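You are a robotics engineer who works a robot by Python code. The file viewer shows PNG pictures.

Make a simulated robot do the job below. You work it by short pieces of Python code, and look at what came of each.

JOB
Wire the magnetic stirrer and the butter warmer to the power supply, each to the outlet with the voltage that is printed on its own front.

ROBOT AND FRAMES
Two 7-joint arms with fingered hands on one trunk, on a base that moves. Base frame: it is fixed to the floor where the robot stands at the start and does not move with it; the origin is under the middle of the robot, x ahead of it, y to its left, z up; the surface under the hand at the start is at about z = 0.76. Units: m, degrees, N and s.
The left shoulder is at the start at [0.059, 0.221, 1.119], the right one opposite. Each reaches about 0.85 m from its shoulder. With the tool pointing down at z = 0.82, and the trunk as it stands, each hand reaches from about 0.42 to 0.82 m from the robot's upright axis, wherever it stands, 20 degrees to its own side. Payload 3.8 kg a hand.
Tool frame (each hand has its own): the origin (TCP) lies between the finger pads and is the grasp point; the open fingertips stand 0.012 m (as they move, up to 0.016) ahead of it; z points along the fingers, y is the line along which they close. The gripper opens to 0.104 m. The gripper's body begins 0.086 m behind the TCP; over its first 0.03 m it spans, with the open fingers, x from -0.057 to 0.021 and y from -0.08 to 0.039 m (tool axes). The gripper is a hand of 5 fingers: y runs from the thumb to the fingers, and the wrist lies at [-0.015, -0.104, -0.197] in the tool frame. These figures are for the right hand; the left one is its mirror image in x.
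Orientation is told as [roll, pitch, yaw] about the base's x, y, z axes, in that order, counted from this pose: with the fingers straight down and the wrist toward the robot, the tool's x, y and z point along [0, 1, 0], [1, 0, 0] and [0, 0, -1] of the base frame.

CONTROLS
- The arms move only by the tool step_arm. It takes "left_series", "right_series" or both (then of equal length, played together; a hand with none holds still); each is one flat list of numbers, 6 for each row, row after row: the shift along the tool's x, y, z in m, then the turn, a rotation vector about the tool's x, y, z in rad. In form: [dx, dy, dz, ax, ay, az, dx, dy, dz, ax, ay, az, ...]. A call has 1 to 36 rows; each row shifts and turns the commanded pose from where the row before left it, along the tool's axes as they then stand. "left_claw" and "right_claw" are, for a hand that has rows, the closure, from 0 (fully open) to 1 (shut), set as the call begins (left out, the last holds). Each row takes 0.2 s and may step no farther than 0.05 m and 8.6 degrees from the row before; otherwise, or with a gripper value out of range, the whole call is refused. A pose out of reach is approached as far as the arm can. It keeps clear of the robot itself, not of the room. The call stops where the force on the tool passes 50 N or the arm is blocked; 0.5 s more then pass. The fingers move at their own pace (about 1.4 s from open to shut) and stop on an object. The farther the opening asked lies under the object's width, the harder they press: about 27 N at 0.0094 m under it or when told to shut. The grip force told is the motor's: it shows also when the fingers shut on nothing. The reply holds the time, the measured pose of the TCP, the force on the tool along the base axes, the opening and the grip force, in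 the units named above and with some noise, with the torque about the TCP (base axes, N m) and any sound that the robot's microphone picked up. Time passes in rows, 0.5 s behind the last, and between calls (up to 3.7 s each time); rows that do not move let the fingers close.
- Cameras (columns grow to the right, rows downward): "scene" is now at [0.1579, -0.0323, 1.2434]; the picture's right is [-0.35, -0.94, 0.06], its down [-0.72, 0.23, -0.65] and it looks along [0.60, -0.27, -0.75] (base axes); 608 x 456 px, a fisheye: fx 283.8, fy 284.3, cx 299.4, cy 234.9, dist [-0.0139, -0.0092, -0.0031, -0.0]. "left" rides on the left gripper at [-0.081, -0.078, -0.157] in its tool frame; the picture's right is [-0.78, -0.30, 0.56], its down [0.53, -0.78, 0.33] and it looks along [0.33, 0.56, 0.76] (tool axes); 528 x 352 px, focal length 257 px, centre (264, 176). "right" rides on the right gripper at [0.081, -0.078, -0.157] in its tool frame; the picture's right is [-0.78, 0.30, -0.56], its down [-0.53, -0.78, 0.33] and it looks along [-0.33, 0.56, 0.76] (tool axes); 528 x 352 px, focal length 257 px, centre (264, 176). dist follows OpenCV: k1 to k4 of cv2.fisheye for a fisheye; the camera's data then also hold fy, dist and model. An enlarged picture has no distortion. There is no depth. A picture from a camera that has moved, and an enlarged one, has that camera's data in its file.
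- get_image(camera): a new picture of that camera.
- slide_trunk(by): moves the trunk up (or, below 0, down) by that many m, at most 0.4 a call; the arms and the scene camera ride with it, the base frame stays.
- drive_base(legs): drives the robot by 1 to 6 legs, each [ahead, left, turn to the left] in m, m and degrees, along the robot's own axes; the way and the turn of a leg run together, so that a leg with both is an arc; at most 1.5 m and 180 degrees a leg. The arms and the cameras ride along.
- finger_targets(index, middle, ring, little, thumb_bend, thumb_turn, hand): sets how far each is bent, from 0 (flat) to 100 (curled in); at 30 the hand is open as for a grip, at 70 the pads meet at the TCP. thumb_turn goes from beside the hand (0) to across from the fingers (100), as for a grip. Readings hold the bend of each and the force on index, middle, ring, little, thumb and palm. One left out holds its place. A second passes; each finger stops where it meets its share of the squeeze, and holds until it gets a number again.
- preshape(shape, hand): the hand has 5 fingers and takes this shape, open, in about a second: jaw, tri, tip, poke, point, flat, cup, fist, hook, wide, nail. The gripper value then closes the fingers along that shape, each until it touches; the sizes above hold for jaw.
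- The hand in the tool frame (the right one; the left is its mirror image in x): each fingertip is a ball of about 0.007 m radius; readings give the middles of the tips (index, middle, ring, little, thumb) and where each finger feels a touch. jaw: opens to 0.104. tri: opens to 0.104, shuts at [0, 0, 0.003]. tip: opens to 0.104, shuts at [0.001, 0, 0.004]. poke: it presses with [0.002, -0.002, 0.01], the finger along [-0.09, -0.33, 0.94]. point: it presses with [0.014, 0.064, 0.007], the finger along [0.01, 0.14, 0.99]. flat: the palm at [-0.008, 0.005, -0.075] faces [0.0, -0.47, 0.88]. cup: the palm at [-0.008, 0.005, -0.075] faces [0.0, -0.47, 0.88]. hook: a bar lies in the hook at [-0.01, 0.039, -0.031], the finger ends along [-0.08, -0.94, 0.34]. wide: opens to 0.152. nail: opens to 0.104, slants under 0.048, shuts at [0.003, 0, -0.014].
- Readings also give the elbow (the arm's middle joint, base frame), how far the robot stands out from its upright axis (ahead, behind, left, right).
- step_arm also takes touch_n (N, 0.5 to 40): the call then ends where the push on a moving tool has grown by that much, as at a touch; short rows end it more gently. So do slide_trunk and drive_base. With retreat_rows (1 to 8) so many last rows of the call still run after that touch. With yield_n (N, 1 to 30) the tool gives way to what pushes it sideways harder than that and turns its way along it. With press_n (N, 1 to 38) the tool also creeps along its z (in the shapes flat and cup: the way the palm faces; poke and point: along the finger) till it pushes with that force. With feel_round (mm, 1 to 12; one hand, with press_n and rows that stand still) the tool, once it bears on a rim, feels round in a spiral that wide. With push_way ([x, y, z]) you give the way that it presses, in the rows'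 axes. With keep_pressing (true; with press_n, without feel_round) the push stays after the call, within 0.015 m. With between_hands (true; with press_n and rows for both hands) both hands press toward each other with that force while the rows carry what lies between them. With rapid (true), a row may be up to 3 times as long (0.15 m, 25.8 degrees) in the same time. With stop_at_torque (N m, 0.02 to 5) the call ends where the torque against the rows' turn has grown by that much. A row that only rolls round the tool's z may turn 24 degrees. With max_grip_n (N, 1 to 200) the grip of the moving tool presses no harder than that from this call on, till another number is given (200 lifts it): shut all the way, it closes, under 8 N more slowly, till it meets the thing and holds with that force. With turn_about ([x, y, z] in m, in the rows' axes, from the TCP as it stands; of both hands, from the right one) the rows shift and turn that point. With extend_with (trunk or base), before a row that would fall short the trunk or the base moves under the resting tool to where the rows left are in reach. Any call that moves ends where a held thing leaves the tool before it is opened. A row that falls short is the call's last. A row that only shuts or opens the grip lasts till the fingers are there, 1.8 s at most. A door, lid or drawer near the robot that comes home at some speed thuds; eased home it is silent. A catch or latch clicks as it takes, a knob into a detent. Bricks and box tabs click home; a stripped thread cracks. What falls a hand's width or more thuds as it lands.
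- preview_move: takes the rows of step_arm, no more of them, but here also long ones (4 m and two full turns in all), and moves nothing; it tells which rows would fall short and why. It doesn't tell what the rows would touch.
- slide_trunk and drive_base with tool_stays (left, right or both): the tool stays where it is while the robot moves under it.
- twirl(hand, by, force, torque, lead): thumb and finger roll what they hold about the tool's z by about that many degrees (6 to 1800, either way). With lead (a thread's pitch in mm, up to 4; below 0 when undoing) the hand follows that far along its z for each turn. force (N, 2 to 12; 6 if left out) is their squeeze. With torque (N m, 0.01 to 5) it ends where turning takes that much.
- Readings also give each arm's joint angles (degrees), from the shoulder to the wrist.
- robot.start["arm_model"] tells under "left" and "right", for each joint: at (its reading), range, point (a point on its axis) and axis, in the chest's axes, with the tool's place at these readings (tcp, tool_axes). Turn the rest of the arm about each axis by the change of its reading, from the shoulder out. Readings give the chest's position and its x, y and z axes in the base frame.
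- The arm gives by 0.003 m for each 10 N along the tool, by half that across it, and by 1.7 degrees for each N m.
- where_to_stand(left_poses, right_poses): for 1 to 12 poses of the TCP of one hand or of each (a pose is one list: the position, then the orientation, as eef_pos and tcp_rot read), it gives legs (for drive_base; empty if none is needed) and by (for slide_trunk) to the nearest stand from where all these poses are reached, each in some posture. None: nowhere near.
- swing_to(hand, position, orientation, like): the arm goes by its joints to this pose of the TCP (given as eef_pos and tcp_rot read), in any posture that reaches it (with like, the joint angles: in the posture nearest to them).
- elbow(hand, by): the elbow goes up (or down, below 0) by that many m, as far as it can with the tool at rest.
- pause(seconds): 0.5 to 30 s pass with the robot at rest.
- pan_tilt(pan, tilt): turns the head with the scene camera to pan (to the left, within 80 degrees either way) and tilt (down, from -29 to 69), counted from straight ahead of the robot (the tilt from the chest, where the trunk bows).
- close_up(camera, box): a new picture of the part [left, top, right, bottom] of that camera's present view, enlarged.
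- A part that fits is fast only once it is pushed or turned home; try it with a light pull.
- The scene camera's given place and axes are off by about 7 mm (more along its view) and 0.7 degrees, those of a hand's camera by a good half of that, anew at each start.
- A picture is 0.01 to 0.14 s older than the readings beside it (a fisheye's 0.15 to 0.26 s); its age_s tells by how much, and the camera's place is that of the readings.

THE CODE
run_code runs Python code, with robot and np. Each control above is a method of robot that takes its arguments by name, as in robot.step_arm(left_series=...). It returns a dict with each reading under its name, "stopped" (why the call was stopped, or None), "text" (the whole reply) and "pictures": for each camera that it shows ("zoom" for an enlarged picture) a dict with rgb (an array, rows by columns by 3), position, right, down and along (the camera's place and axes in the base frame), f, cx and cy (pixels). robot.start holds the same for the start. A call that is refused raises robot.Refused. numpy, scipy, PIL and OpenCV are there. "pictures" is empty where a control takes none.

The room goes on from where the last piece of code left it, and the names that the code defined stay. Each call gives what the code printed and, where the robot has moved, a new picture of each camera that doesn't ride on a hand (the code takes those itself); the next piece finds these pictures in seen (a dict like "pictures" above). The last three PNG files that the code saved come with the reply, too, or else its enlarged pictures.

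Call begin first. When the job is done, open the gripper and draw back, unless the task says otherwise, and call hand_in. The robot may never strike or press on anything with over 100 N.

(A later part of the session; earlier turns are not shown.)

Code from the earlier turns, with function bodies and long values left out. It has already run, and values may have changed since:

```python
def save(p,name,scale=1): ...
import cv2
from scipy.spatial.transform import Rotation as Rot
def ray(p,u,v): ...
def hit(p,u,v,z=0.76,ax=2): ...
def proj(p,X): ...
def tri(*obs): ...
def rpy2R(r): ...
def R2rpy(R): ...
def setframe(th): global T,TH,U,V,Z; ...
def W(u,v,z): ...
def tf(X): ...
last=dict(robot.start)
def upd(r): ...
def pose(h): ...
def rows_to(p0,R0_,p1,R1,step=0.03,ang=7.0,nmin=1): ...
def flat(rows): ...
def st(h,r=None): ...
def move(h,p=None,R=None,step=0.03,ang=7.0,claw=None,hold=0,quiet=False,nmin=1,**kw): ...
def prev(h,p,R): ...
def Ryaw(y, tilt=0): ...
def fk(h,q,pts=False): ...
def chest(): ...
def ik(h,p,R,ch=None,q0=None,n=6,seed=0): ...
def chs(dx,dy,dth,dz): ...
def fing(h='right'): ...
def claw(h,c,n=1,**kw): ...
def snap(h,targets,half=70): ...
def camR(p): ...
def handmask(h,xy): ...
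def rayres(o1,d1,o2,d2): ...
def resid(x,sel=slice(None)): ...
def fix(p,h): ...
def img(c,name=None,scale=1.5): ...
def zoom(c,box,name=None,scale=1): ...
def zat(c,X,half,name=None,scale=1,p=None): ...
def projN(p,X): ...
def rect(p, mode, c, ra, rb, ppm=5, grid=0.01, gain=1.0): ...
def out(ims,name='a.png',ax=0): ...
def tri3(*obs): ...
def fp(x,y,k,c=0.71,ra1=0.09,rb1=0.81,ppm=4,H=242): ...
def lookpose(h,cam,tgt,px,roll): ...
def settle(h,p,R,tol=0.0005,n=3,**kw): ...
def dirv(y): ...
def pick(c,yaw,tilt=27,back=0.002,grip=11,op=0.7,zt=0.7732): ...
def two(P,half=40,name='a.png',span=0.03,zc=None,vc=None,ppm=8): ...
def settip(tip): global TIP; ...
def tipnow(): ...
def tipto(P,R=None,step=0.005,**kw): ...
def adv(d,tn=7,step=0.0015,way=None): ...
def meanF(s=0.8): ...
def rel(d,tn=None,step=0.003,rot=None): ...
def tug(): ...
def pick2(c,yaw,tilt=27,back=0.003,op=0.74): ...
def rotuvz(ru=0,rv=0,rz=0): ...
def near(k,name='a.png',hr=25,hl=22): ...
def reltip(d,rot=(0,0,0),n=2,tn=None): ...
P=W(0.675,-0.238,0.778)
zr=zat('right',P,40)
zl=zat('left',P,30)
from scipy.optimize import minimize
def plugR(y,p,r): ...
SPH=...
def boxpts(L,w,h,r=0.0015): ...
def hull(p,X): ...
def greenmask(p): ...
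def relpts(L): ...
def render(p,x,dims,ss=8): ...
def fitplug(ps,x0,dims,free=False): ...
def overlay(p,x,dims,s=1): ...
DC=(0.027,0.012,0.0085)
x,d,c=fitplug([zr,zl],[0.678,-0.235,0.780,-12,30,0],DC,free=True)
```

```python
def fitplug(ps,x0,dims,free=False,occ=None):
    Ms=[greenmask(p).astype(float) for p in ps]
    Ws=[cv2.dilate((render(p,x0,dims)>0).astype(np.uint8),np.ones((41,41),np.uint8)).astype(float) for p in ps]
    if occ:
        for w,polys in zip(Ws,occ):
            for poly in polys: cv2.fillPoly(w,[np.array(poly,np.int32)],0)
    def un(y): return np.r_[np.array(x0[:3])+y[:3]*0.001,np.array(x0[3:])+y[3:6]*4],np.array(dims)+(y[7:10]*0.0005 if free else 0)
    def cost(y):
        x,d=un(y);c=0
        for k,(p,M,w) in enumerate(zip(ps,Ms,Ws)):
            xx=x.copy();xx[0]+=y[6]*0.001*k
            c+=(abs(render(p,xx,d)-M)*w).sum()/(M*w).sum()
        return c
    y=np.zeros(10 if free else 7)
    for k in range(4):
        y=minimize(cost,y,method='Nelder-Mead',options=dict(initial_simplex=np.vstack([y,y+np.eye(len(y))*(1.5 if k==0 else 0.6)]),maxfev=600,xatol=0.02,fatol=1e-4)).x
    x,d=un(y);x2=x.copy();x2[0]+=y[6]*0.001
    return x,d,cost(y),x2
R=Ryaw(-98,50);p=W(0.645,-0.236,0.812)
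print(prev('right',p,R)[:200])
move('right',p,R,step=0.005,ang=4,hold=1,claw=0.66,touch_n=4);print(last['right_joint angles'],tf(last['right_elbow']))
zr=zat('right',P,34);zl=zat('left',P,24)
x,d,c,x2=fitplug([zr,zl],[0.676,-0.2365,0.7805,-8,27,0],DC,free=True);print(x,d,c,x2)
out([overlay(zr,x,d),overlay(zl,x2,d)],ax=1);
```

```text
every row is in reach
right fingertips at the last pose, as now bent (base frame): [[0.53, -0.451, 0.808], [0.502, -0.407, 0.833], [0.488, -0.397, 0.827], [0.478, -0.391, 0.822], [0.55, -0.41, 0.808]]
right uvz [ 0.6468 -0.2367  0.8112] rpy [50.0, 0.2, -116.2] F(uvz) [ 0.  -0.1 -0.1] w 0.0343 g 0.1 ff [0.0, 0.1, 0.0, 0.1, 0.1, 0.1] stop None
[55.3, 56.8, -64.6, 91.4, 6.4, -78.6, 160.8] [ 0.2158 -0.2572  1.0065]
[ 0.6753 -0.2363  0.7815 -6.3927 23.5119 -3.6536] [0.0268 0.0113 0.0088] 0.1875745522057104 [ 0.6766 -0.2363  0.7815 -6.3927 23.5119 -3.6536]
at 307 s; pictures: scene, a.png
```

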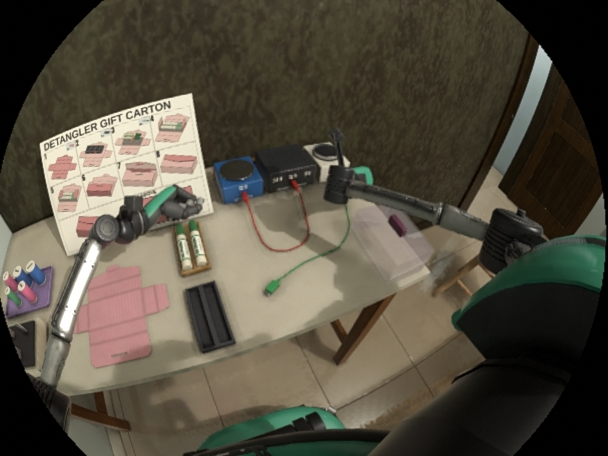

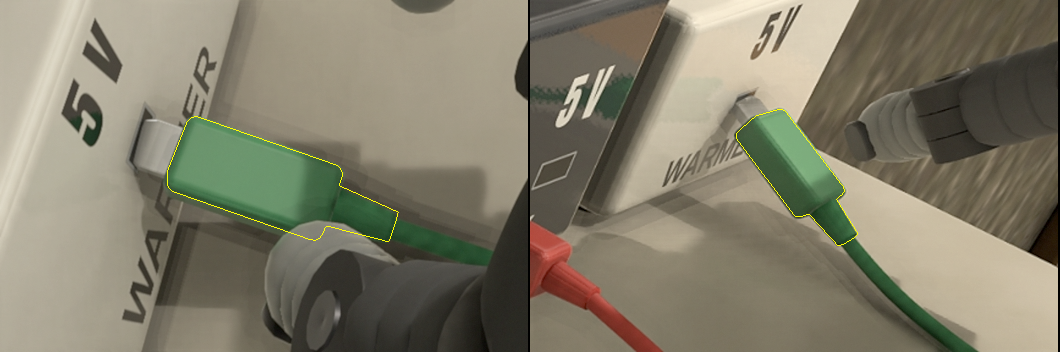

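```python
Rp=plugR(*x[3:6]);PC=W(*x[:3])
# tool for a level plug at tilt 25, carried along with the plug's own turn
RG=Rp@T.T@Ryaw(-90,25)
BALL=np.array([0.0008,-0.0008,0.0035])
pg=PC-0.0015*Rp[:,0]-RG@BALL
print(tf(pg),R2rpy(RG),prev('right',pg,RG)[:60])
move('right',pg-0.018*RG[:,2],RG,step=0.005,ang=3,hold=1,claw=0.72,touch_n=2.5)
move('right',pg,RG,step=0.002,ang=3,hold=1,touch_n=2.5);print('want',tf(pg));fing()
zr=zat('right',PC,34);zl=zat('left',PC,24)
def mark(im,p,X,col=(255,0,0),r=0):
    u,v=projN(p,np.array(X))-0.5;cv2.drawMarker(im,(int(round(u)),int(round(v))),col,cv2.MARKER_CROSS,10,1);return im
out([mark(overlay(zr,x,d),zr,PC),mark(overlay(zl,x2,d),zl,W(*x2[:3])+0.0056*Rp[:,1])],ax=1);
```

```text
[ 0.6707 -0.2364  0.7827] [  48.5545   -3.3499 -116.3519] every row is in reach
right fingertips at the last pose, as 
right uvz [ 0.6558 -0.2344  0.793 ] rpy [48.7, -3.5, -116.5] F(uvz) [ 0.3  0.5 -0.2] w 0.027 g 0.1 ff [0.0, 0.1, 0.0, 0.1, 0.0, 0.1] stop None
right uvz [ 0.6716 -0.2356  0.7833] rpy [48.7, -3.5, -116.5] F(uvz) [-0.2 -0.2 -0.4] w 0.027 g 0.2 ff [0.1, 0.0, 0.1, 0.1, 0.1, 0.1] stop None
want [ 0.6707 -0.2364  0.7827]
tip w 0.027 bend [58.0, 93.0, 95.0, 96.0, 60.0, 100.0]
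   [[0.0004, 0.0206, 0.0038], [-0.0091, -0.0036, -0.0475], [-0.0248, -0.0067, -0.0559], [-0.0363, -0.0075, -0.0622], [0.0, -0.0223, 0.0026]]
at 311 s; pictures: scene, a.png
```

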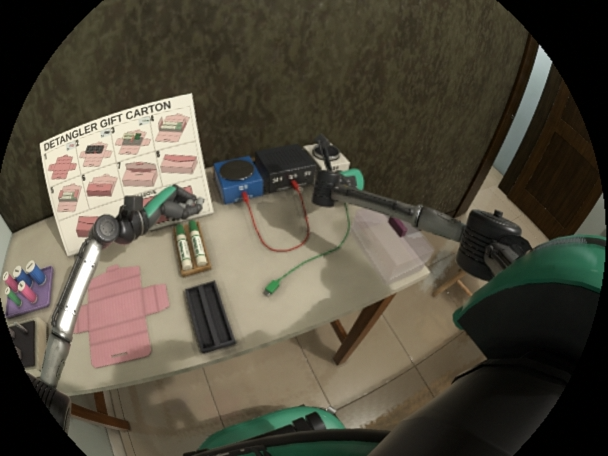

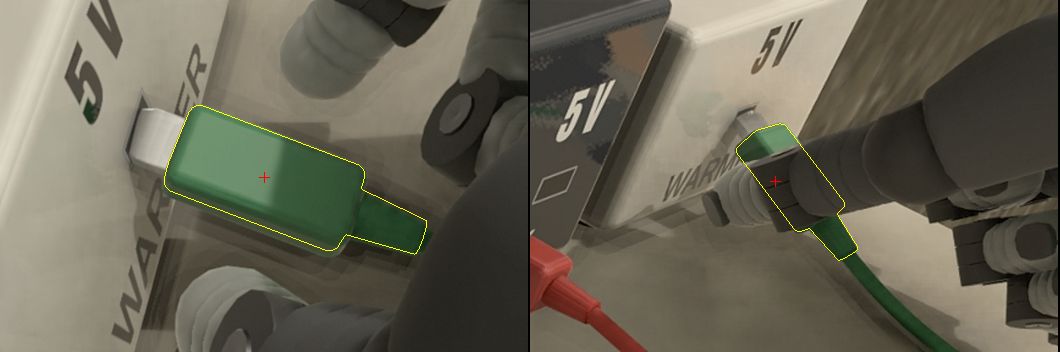

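```python
zl_=dict(zl);zl_['position']=zl['position']-(x2[0]-x[0])*U
X,e=tri((zr,222,309),(zl_,199,200));print('thumb in plug frame',Rp.T@(X-PC)*1000,e)
p,R=pose('right')
for i in (0,4):
    F=p+R@np.array(last['right_fingertips'][i]);print(i,Rp.T@(F-PC)*1000,projN(zr,F),projN(zl_,F))
im1=overlay(zr,x,d);im2=overlay(zl_,x,d)
for im,pp in((im1,zr),(im2,zl_)):
    for i in (0,4):
        F=p+R@np.array(last['right_fingertips'][i]);u,v=projN(pp,F);cv2.circle(im,(int(u),int(v)),int(0.007*pp['f']/((F-pp['position'])@pp['along'])),(255,0,0),1)
out([im1,im2],ax=1);
```

```text
thumb in plug frame [-0.1299 18.8095 -3.8681] [0.0006, 0.0006]
0 [ -0.8389 -20.505   -0.0154] [312.201   60.3165] [312.6358 164.6616]
4 [-1.6542 22.399   0.7538] [223.4471 329.0441] [208.4539 198.1229]
at 311 s; pictures: a.png
```

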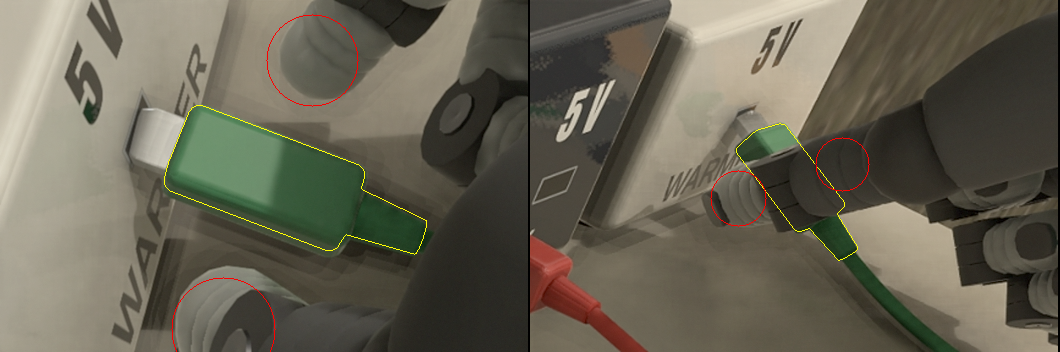

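```python
claw('right',1.0,n=6,max_grip_n=10);st('right');fing();print(meanF())
zr=zat('right',PC,34);zl=zat('left',PC,24)
out([overlay(zr,x,d),overlay(zl,x2,d)],ax=1);
```

```text
right uvz [ 0.6713 -0.2357  0.7833] rpy [48.7, -3.5, -116.5] F(uvz) [-1.  -1.  -0.3] w 0.0075 g 10.1 ff [10.3, 0.0, 0.0, 0.0, 9.7, 0.1] stop None
tip w 0.0075 bend [66.0, 100.0, 100.0, 100.0, 67.0, 100.0]
   [[0.0019, 0.0113, 0.0044], [-0.0096, -0.0023, -0.0585], [-0.0248, -0.0055, -0.0643], [-0.0376, -0.0058, -0.0699], [0.0006, -0.0116, 0.0029]]
[-0.5369 -0.6014 -1.2   ]
at 314 s; pictures: scene, a.png
```

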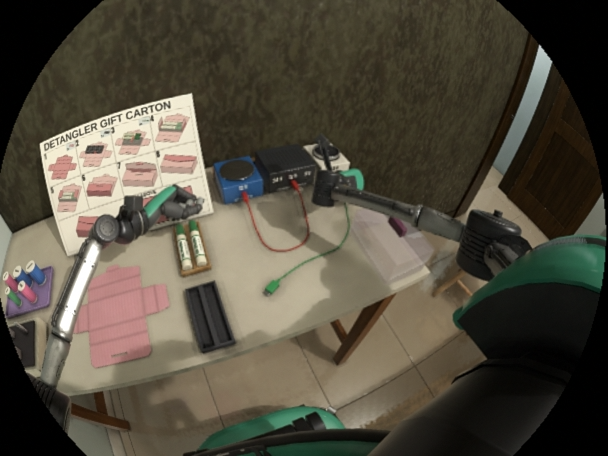

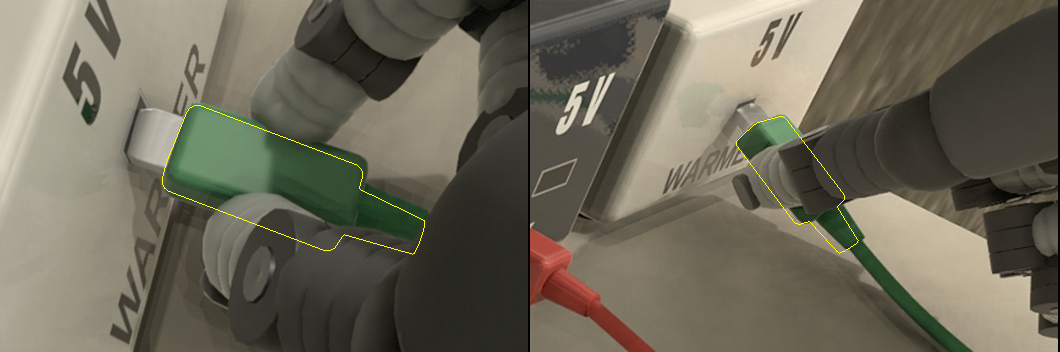

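```python
settip(tf(PC+Rp@[0.0195,0,0]))
R1=Ryaw(-93.5,25.5);p,R=pose('right')
rv=np.degrees(tf(Rot.from_matrix(R1@R.T).as_rotvec()));print(rv)
r=reltip([-0.0005,0,0.0003],rv,n=10,tn=4);print(meanF());fing()
zr,zl=near('warm')
```

```text
TIP [ 0.0189 -0.      0.0125]
[ 5.7593 22.7341  3.7284]
right uvz [ 0.6695 -0.2353  0.7928] rpy [25.4, 0.3, -111.8] F(uvz) [-1.5 -0.4 -0.2] w 0.0078 g 9.8 ff [10.1, 0.1, 0.0, 0.0, 10.1, 0.0] stop None
[-0.2225  0.9801  0.1   ]
tip w 0.0078 bend [67.0, 100.0, 100.0, 100.0, 67.0, 100.0]
   [[0.0019, 0.0113, 0.0044], [-0.0098, -0.0026, -0.0578], [-0.0261, -0.0038, -0.0663], [-0.0376, -0.0058, -0.0699], [0.0024, -0.0117, 0.0033]]
at 317 s; pictures: scene, a.png
```

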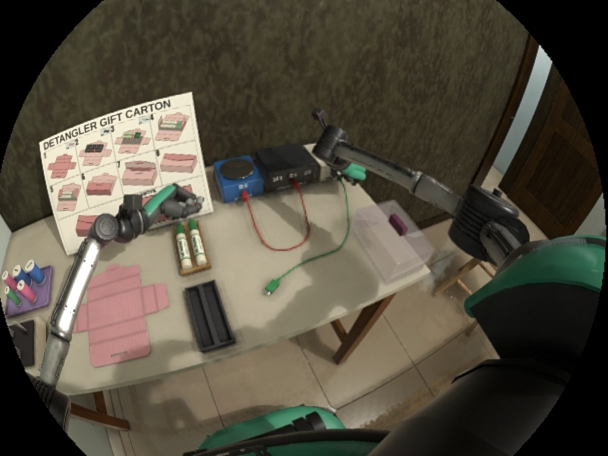

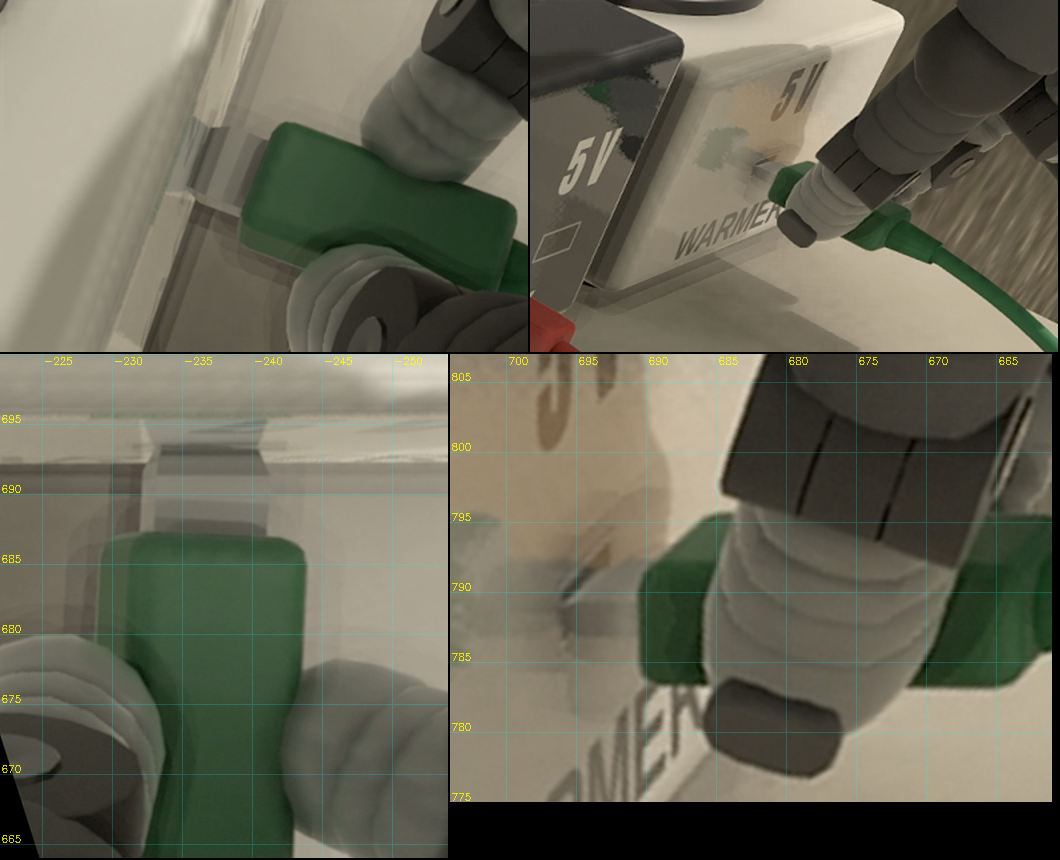

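```python
r=reltip([0,0,0.0004],(-3,0,2),n=3,tn=4)
r=adv(0.005,5,step=0.0008);print(meanF());fing()
zr,zl=near('warm')
```

```text
right uvz [ 0.6697 -0.2379  0.7927] rpy [25.5, -3.0, -109.8] F(uvz) [-1.6  1.5 -0.6] w 0.0078 g 10.3 ff [9.8, 0.0, 0.0, 0.0, 10.5, 0.0] stop None
right uvz [ 0.6719 -0.2397  0.7932] rpy [25.4, -3.1, -110.2] F(uvz) [-2.5 -0.4 -0.3] w 0.0078 g 10.1 ff [9.9, 0.0, 0.0, 0.0, 10.3, 0.1] stop stopped in row 8 (right hand): the force on the tool changed by as much as was asked; the commanded pose now lies on the row's line, as far along as the tool got
  tip [ 0.6943 -0.2405  0.7901] []
[-3.7634  0.2171 -0.9   ]
tip w 0.0078 bend [67.0, 100.0, 100.0, 100.0, 67.0, 100.0]
   [[0.0019, 0.0113, 0.0044], [-0.0098, -0.0026, -0.0578], [-0.0261, -0.0038, -0.0663], [-0.0376, -0.0058, -0.0699], [0.0008, -0.0117, 0.0029]]
at 322 s; pictures: scene, a.png
```

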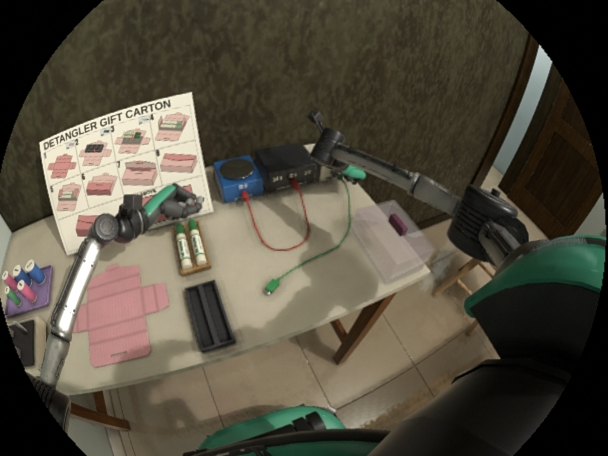

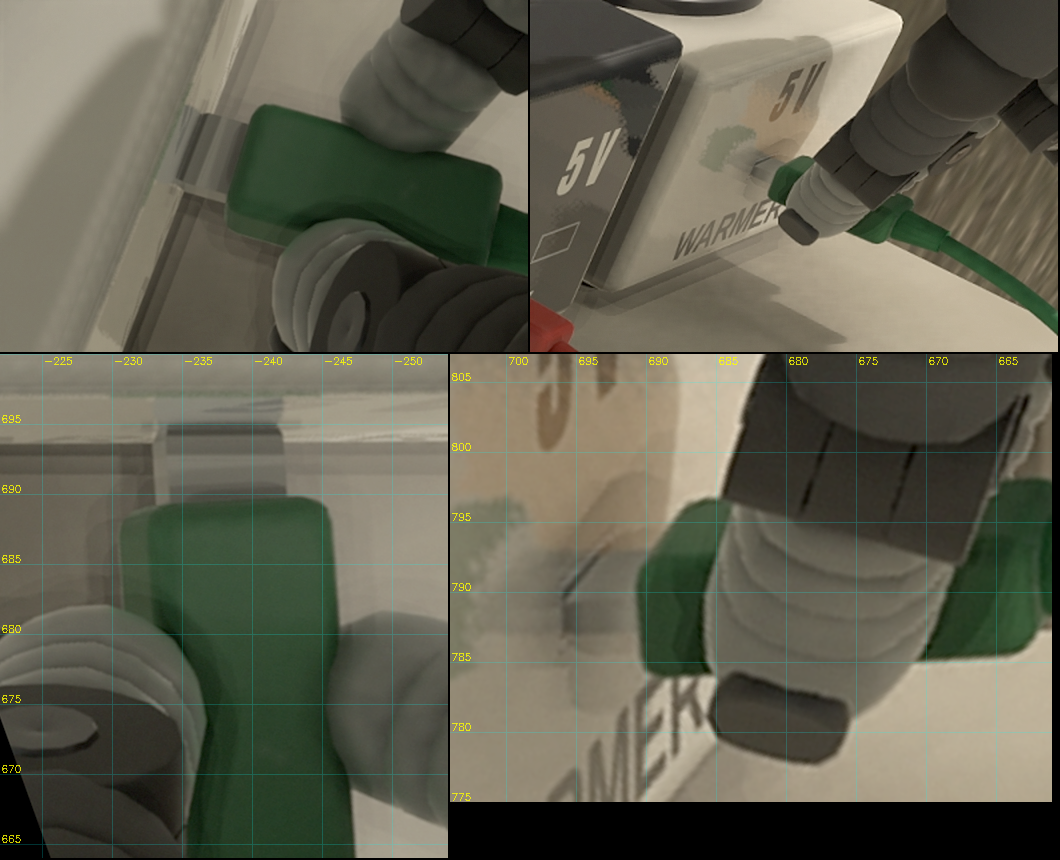

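```python
r=reltip([-0.0005,0,0],(0,-2.5,-3),n=3,tn=5)
claw('right',1.0,n=3,max_grip_n=14);st('right');fing()
zr,zl=near('warm','b.png')
if last['right_width']>0.004:
    r=adv(0.005,6,step=0.0008);print(meanF());fing()
    zr,zl=near('warm')
```

```text
right uvz [ 0.6717 -0.2372  0.7934] rpy [27.5, -2.8, -113.1] F(uvz) [-3.4  0.9 -0.3] w 0.008 g 10.8 ff [9.9, 0.0, 0.1, 0.0, 10.4, 0.0] stop None
right uvz [ 0.6717 -0.2368  0.7946] rpy [27.5, -2.8, -113.0] F(uvz) [-3.1  1.3  0.2] w 0.0063 g 14.4 ff [13.8, 0.0, 0.0, 0.0, 14.8, 0.0] stop None
tip w 0.0063 bend [66.0, 100.0, 100.0, 100.0, 67.0, 100.0]
   [[0.0009, 0.0111, 0.0045], [-0.0097, -0.0016, -0.0596], [-0.0261, -0.0038, -0.0663], [-0.0376, -0.0058, -0.0699], [0.0004, -0.011, 0.0031]]
right uvz [ 0.6739 -0.2366  0.7926] rpy [27.6, -2.8, -113.2] F(uvz) [-7.9  0.5  1. ] w 0.0063 g 14.8 ff [14.1, 0.0, 0.1, 0.0, 14.2, 0.0] stop None
  tip [ 0.6964 -0.2385  0.7903] []
[-7.6212  0.0862  1.6   ]
tip w 0.0063 bend [66.0, 100.0, 100.0, 100.0, 67.0, 100.0]
   [[0.0009, 0.0111, 0.0045], [-0.0097, -0.0016, -0.0596], [-0.0261, -0.0038, -0.0663], [-0.0376, -0.0058, -0.0699], [0.0004, -0.011, 0.0031]]
at 326 s; pictures: scene, b.png, a.png
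```

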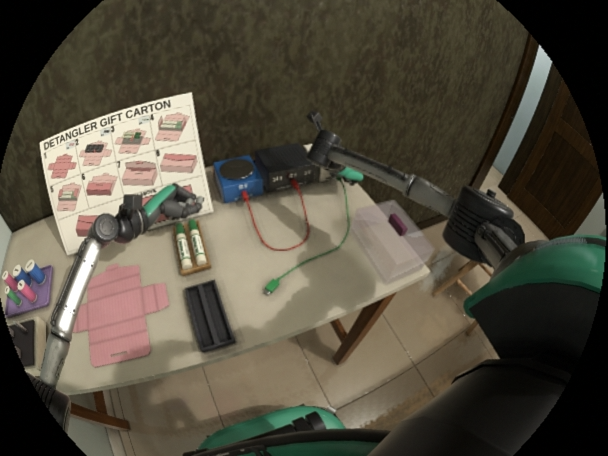

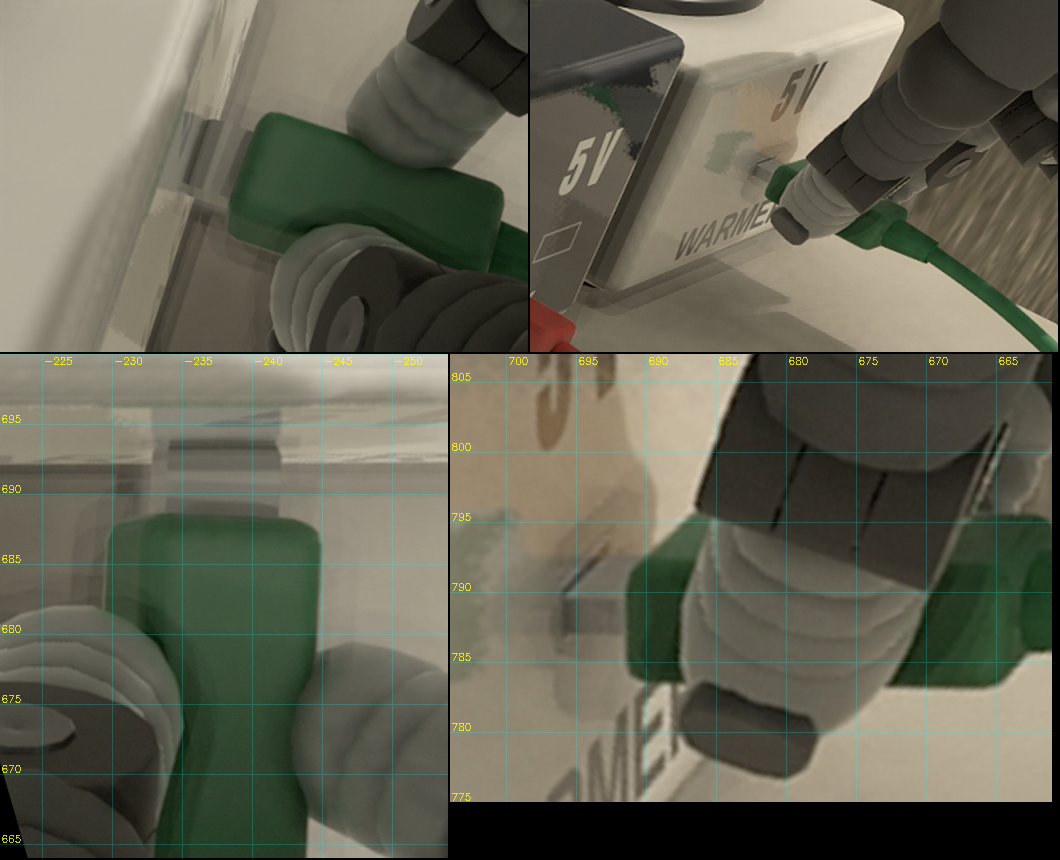

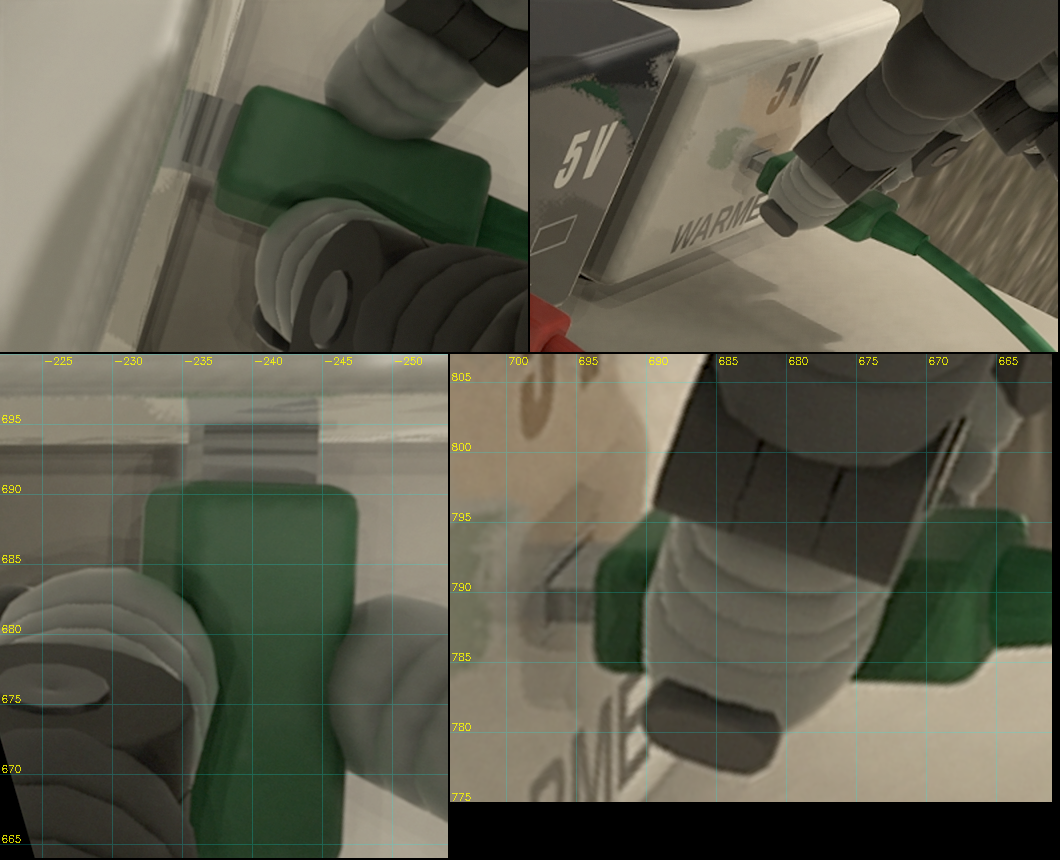

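```python
r=reltip([0,0,0],(0,1,1.2),n=2,tn=5)
claw('right',1.0,n=3,max_grip_n=17);st('right');fing()
if last['right_width']>0.004:
    r=adv(0.006,7,step=0.0008);print(meanF());fing()
zr,zl=near('warm')
```

```text
right uvz [ 0.6741 -0.2366  0.7943] rpy [26.8, -2.8, -112.0] F(uvz) [-8.6  0.7 -0.2] w 0.0063 g 13.7 ff [14.1, 0.0, 0.1, 0.1, 14.3, 0.0] stop None
right uvz [ 0.6743 -0.2368  0.7943] rpy [26.8, -2.8, -112.0] F(uvz) [-7.1  0.3  0.4] w 0.0063 g 16.9 ff [16.7, 0.0, 0.1, 0.1, 16.8, 0.0] stop None
tip w 0.0063 bend [66.0, 100.0, 100.0, 100.0, 68.0, 100.0]
   [[0.0009, 0.0111, 0.0045], [-0.0097, -0.0016, -0.0596], [-0.0261, -0.0038, -0.0663], [-0.0376, -0.0058, -0.0699], [0.0008, -0.011, 0.0027]]
right uvz [ 0.6799 -0.2381  0.7944] rpy [26.7, -2.8, -112.2] F(uvz) [-10.5  -0.   -0.7] w 0.0062 g 17.3 ff [16.4, 0.0, 0.1, 0.0, 16.9, 0.0] stop None
  tip [ 0.7024 -0.2396  0.7918] ['heard: snap']
[-10.5311   0.5889   0.2   ]
tip w 0.0062 bend [66.0, 100.0, 100.0, 100.0, 68.0, 100.0]
   [[0.0009, 0.0111, 0.0045], [-0.0097, -0.0016, -0.0596], [-0.0261, -0.0038, -0.0663], [-0.0376, -0.0058, -0.0699], [0.0008, -0.011, 0.0027]]
at 331 s; pictures: scene, a.png
```

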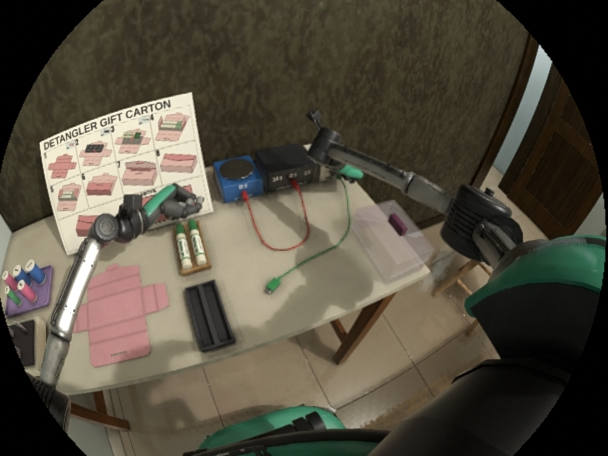

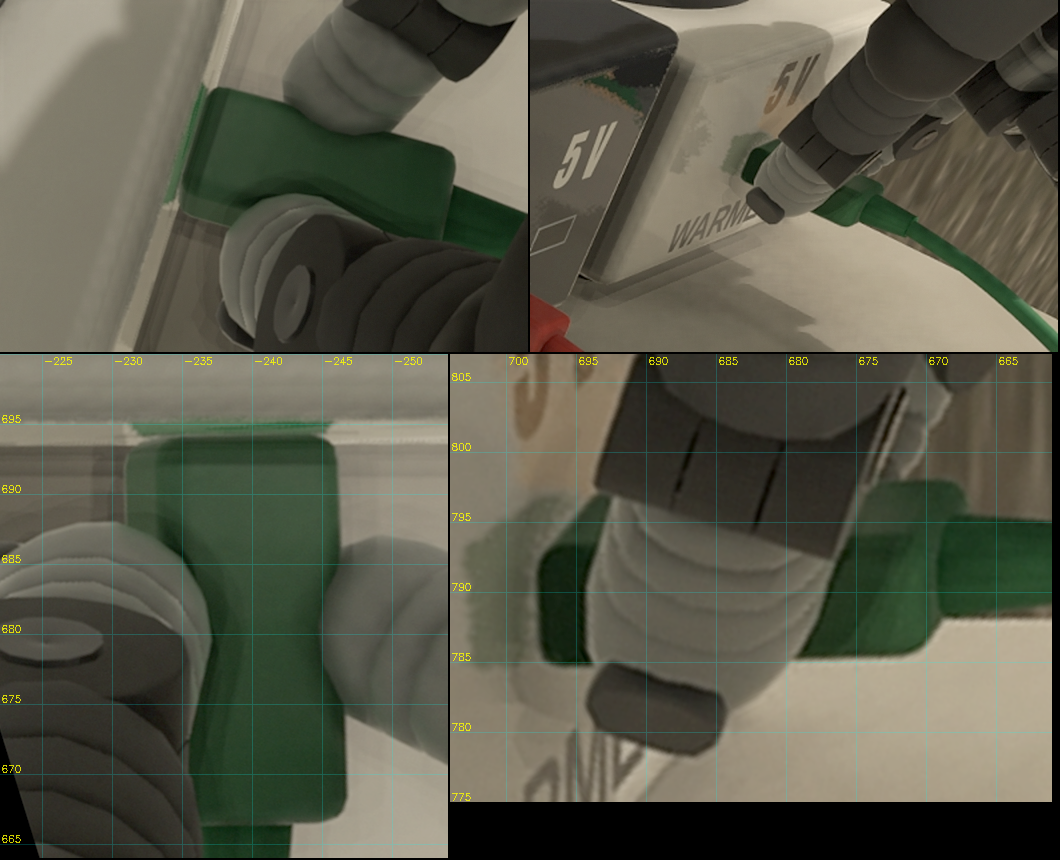

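```python
adv(0.002,4,step=0.0007);print(meanF())
tug();zr,zl=near('warm','b.png')
adv(0.005,8,step=0.001);print(meanF())
adv(-0.003,8,step=0.001);print(meanF())
claw('right',0.72,n=4);fing()
move('right',pose('right')[0]-0.012*U+0.03*Z,step=0.008)
move('right',W(0.60,-0.24,0.93),Ryaw(-50,27),step=0.03)
move('left',*lookpose('left',(0.50,0.42,1.0),(0.55,0.0,0.78),(390,176),-25),step=0.025)
sp=img('scene');zs=zat('scene',W(0.54,-0.06,0.765),78,p=sp)
out([zs['rgb'],rect(zs,'top',0.768,(-0.28,0.15),(0.33,0.71),ppm=1.6,gain=1.2,grid=0.02)],ax=1);
```

```text
right uvz [ 0.6803 -0.2381  0.7945] rpy [26.8, -2.8, -112.3] F(uvz) [-12.3   0.7   0.2] w 0.0062 g 16.7 ff [16.0, 0.1, 0.0, 0.0, 17.4, 0.0] stop None
  tip [ 0.7028 -0.2397  0.7919] []
[-12.2388   0.6502   0.8   ]
right uvz [ 0.6799 -0.2381  0.7945] rpy [26.6, -2.8, -112.1] F(uvz) [-10.1   1.1   0.2] w 0.0062 g 17.2 ff [16.2, 0.0, 0.0, 0.0, 16.7, 0.0] stop None
  tip [ 0.7024 -0.2396  0.7918] []
F [-10.1842   1.4431  -0.1   ]
right uvz [ 0.6795 -0.2379  0.7944] rpy [26.8, -2.9, -112.2] F(uvz) [-8.2  0.5 -0.1] w 0.0062 g 16.9 ff [16.4, 0.0, 0.0, 0.0, 16.5, 0.1] stop None
  tip [ 0.702  -0.2395  0.7918] []
F [-9.4872  0.3055  0.2   ]
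right uvz [ 0.6786 -0.2384  0.7932] rpy [26.8, -2.9, -112.2] F(uvz) [-6.6 -0.5 -0.6] w 0.0066 g 17.1 ff [17.4, 0.0, 0.0, 0.0, 16.9, 0.0] stop None
  tip [ 0.7011 -0.24    0.7906] []
F [-5.5641 -1.3345 -0.8   ]
right uvz [ 0.6781 -0.2384  0.7931] rpy [26.9, -2.9, -112.1] F(uvz) [-2.9 -0.8 -0.2] w 0.0066 g 17.4 ff [17.2, 0.0, 0.0, 0.1, 16.6, 0.1] stop None
  tip [ 0.7006 -0.2399  0.7905] []
F [-1.9904 -1.615  -1.9   ]
right uvz [ 0.6766 -0.2359  0.793 ] rpy [27.0, -2.7, -111.9] F(uvz) [ 1.  -2.4 -1. ] w 0.0069 g 17.1 ff [17.3, 0.0, 0.0, 0.0, 15.7, 0.0] stop None
  tip [ 0.6991 -0.2373  0.7905] []
F [ 1.7084 -0.6938 -0.4   ]
right uvz [ 0.6784 -0.2378  0.7926] rpy [26.7, -2.8, -112.2] F(uvz) [-3.8 -0.2  0.7] w 0.0069 g 16.4 ff [17.7, 0.0, 0.0, 0.0, 17.3, 0.1] stop stopped in row 7 (right hand): the force on the tool changed by as much as was asked; the commanded pose now lies on the row's line, as far along as the tool got
  tip [ 0.7009 -0.2394  0.79  ] []
[-4.2372 -0.2578  0.    ]
right uvz [ 0.6785 -0.2372  0.7926] rpy [26.8, -2.8, -112.1] F(uvz) [ 0.3 -0.4  1. ] w 0.0069 g 16.9 ff [17.4, 0.0, 0.1, 0.0, 16.7, 0.1] stop None
  tip [ 0.701  -0.2387  0.79  ] []
[ 0.6022 -1.1694  0.4   ]
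tip w 0.0318 bend [58.0, 93.0, 95.0, 96.0, 58.0, 100.0]
   [[0.0005, 0.0223, 0.0047], [-0.0088, -0.0042, -0.0477], [-0.025, -0.0068, -0.0548], [-0.0358, -0.0079, -0.0622], [-0.0002, -0.0229, 0.003]]
right uvz [ 0.6654 -0.2376  0.8221] rpy [26.7, -2.8, -112.3] F(uvz) [0.  0.  0.2] w 0.0318 g 0.1 ff [0.0, 0.0, 0.1, 0.0, 0.0, 0.0] stop None
right uvz [ 0.5998 -0.2396  0.9325] rpy [26.9, -0.1, -68.6] F(uvz) [0.2 0.3 0. ] w 0.0317 g 0.0 ff [0.0, 0.0, 0.0, 0.0, 0.0, 0.1] stop None
left uvz [0.5741 0.3041 0.8566] rpy [-48.3, -15.5, -47.0] F(uvz) [ 0.8 -0.4  0.5] w 0.096 g 0.1 ff [0.1, 0.0, 0.0, 0.0, 0.0, 0.0] stop None
at 356 s; pictures: scene, b.png, a.png
```

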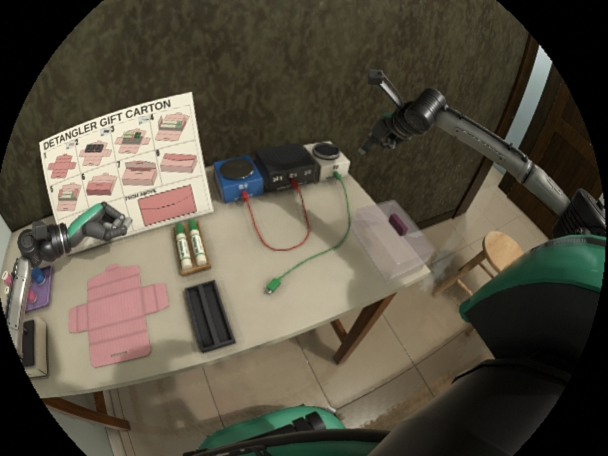

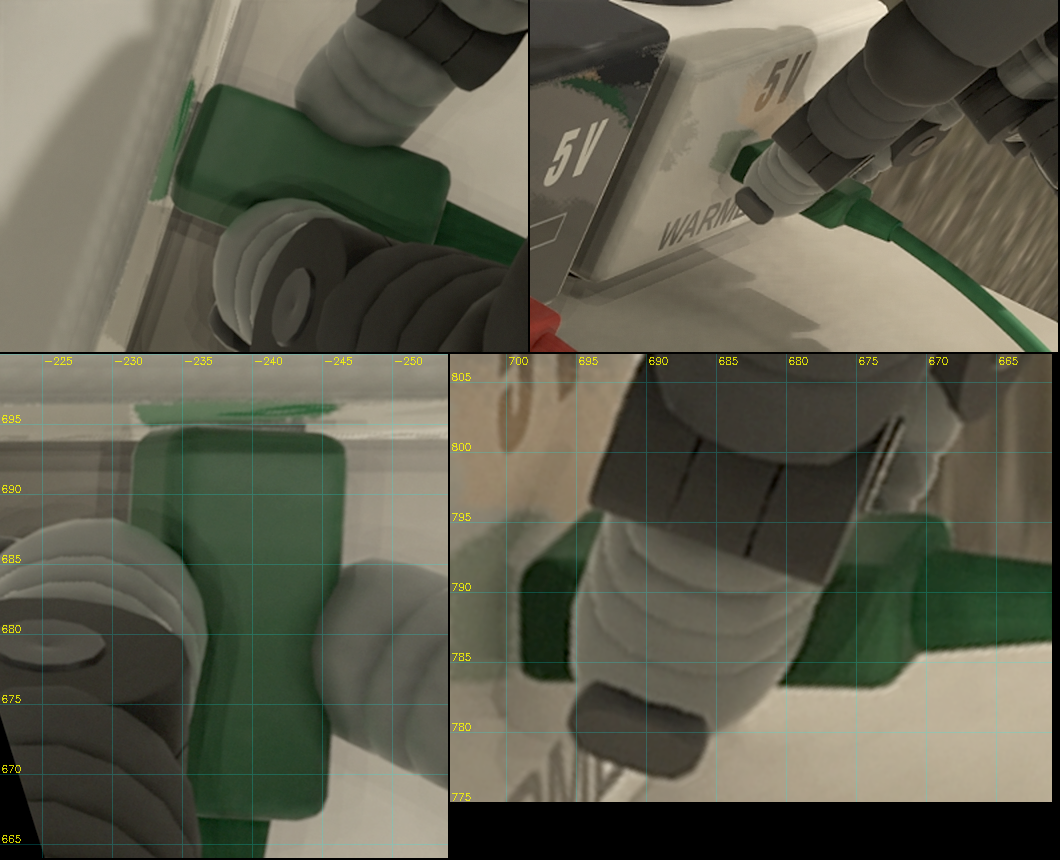

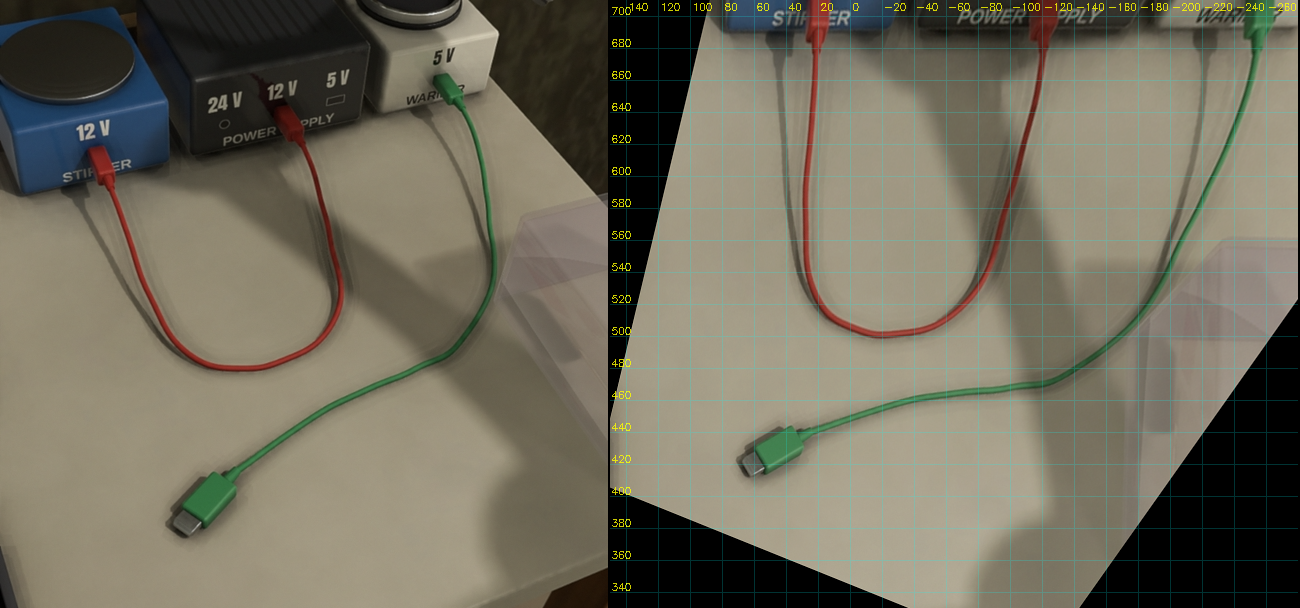

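```python
R=Ryaw(-90+115,27);p=W(0.43,0.035,0.86)
t=prev('right',p,R);print(t[:300])
if t.startswith('every'):
    move('right',p,R,step=0.03,claw=0.62)
    t=prev('right',W(0.429,0.041,0.772),R);print(t[:300])
    move('right',W(0.432,0.030,0.815),R,step=0.015,hold=1);print(last['right_joint angles'],tf(last['right_elbow']))
    P=W(0.427,0.044,0.768)
    zr=zat('right',P,40);zl=zat('left',P,26)
    DA=(0.028,0.018,0.010)
    x,d,c,x2=fitplug([zr,zl],[0.427,0.044,0.768,117,0,0],DA,free=True);print(x,d,c,x2)
    out([out([overlay(zr,x,d),overlay(zl,x2,d)],None,ax=1),rect(zr,'top',0.772,(0.015,0.075),(0.40,0.455),ppm=8,grid=0.005,gain=1.3)]);
```

```text
every row is in reach
right fingertips at the last pose, as now bent (base frame): [[0.438, -0.1, 0.855], [0.416, -0.134, 0.896], [0.415, -0.152, 0.896], [0.416, -0.165, 0.898], [0.393, -0.106, 0.856]]
right uvz [0.4302 0.0351 0.8582] rpy [26.9, -0.1, 6.7] F(uvz) [-0.9 -0.3  0.1] w 0.0407 g 0.1 ff [0.0, 0.0, 0.0, 0.0, 0.1, 0.1] stop None
every row is in reach
right fingertips at the last pose, as now bent (base frame): [[0.444, -0.093, 0.769], [0.417, -0.128, 0.81], [0.416, -0.146, 0.81], [0.416, -0.159, 0.811], [0.39, -0.1, 0.77]]
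right uvz [0.4294 0.0303 0.8159] rpy [27.0, -0.2, 6.6] F(uvz) [-0.8 -0.5 -0.4] w 0.0407 g 0.1 ff [0.0, 0.0, 0.1, 0.1, 0.1, 0.0] stop None
[56.0, 81.1, -70.1, 124.7, 86.1, -31.3, 19.1] [ 0.1353 -0.3124  1.0822]
[  0.4319   0.0444   0.7675 120.4854   1.2193  10.2592] [0.0274 0.0196 0.003 ] 0.10540399155286916 [  0.4333   0.0444   0.7675 120.4854   1.2193  10.2592]
at 360 s; pictures: scene, a.png
```

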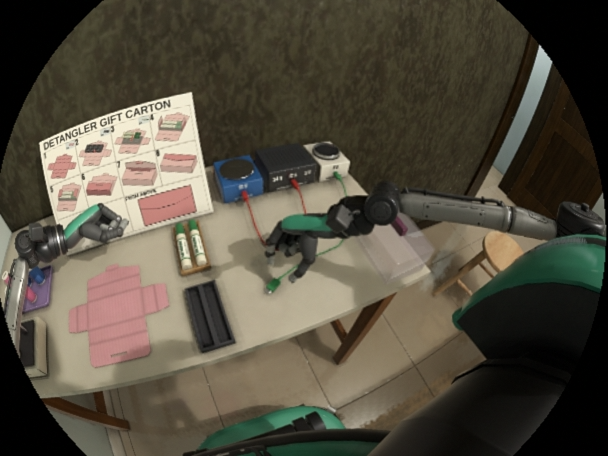

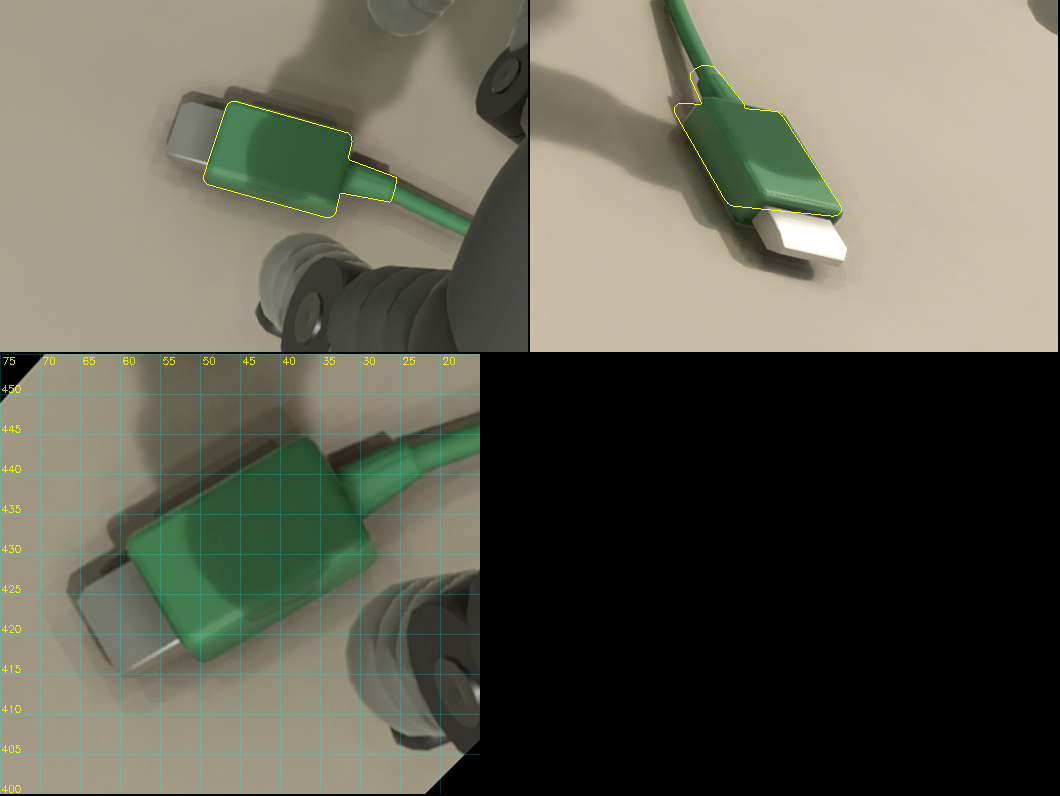

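```python
RG=pick2((0.4319,0.0443),120,op=0.70);print(meanF());fing()
P=W(0.4319,0.0443,0.768)
i0=out([zat('right',P,34)['rgb'],zat('left',P,24)['rgb']],None,ax=1)
claw('right',1.0,n=6,max_grip_n=9);st('right');fing()
r=rel([0,0,0.008],step=0.002);fing()
P2=P+0.007*Z
zr=zat('right',P2,34);zl=zat('left',P2,24)
out([i0,out([zr['rgb'],zl['rgb']],None,ax=1)]);
```

```text
right uvz [0.4331 0.0404 0.7722] rpy [27.0, -0.1, 11.4] F(uvz) [ 1.3 -0.1  1.8] w 0.0333 g 0.1 ff [0.1, 0.0, 0.1, 0.1, 1.7, 0.1] stop stopped in row 9 (right hand): the force on the tool changed by as much as was asked; the commanded pose now lies on the row's line, as far along as the tool got
[]
[1.4221 0.7922 3.1   ]
tip w 0.0282 bend [57.0, 93.0, 95.0, 96.0, 59.0, 100.0]
   [[-0.0006, 0.0232, 0.0037], [-0.0072, -0.0038, -0.0469], [-0.025, -0.0068, -0.0548], [-0.0358, -0.0079, -0.0622], [-0.0002, -0.0238, 0.003]]
right uvz [0.4323 0.0393 0.773 ] rpy [27.0, -0.1, 11.4] F(uvz) [-0.2 -0.2  0.5] w 0.0127 g 4.2 ff [3.4, 0.0, 0.0, 0.0, 4.7, 0.1] stop None
tip w 0.0127 bend [65.0, 99.0, 100.0, 100.0, 64.0, 100.0]
   [[0.0001, 0.0131, 0.0047], [-0.008, -0.0035, -0.0568], [-0.0253, -0.0068, -0.0627], [-0.0362, -0.0072, -0.0689], [0.0012, -0.0167, 0.0023]]
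right uvz [0.4335 0.0391 0.7787] rpy [27.0, -0.2, 11.4] F(uvz) [-0.9  0.9 -0.5] w 0.0147 g 4.2 ff [3.3, 0.0, 0.0, 0.0, 3.3, 0.0] stop None
[]
tip w 0.0147 bend [65.0, 99.0, 100.0, 100.0, 63.0, 100.0]
   [[0.0011, 0.0121, 0.004], [-0.008, -0.0035, -0.0568], [-0.0244, -0.006, -0.063], [-0.0362, -0.0072, -0.0689], [0.001, -0.0158, 0.0024]]
at 370 s; pictures: scene, a.png
```

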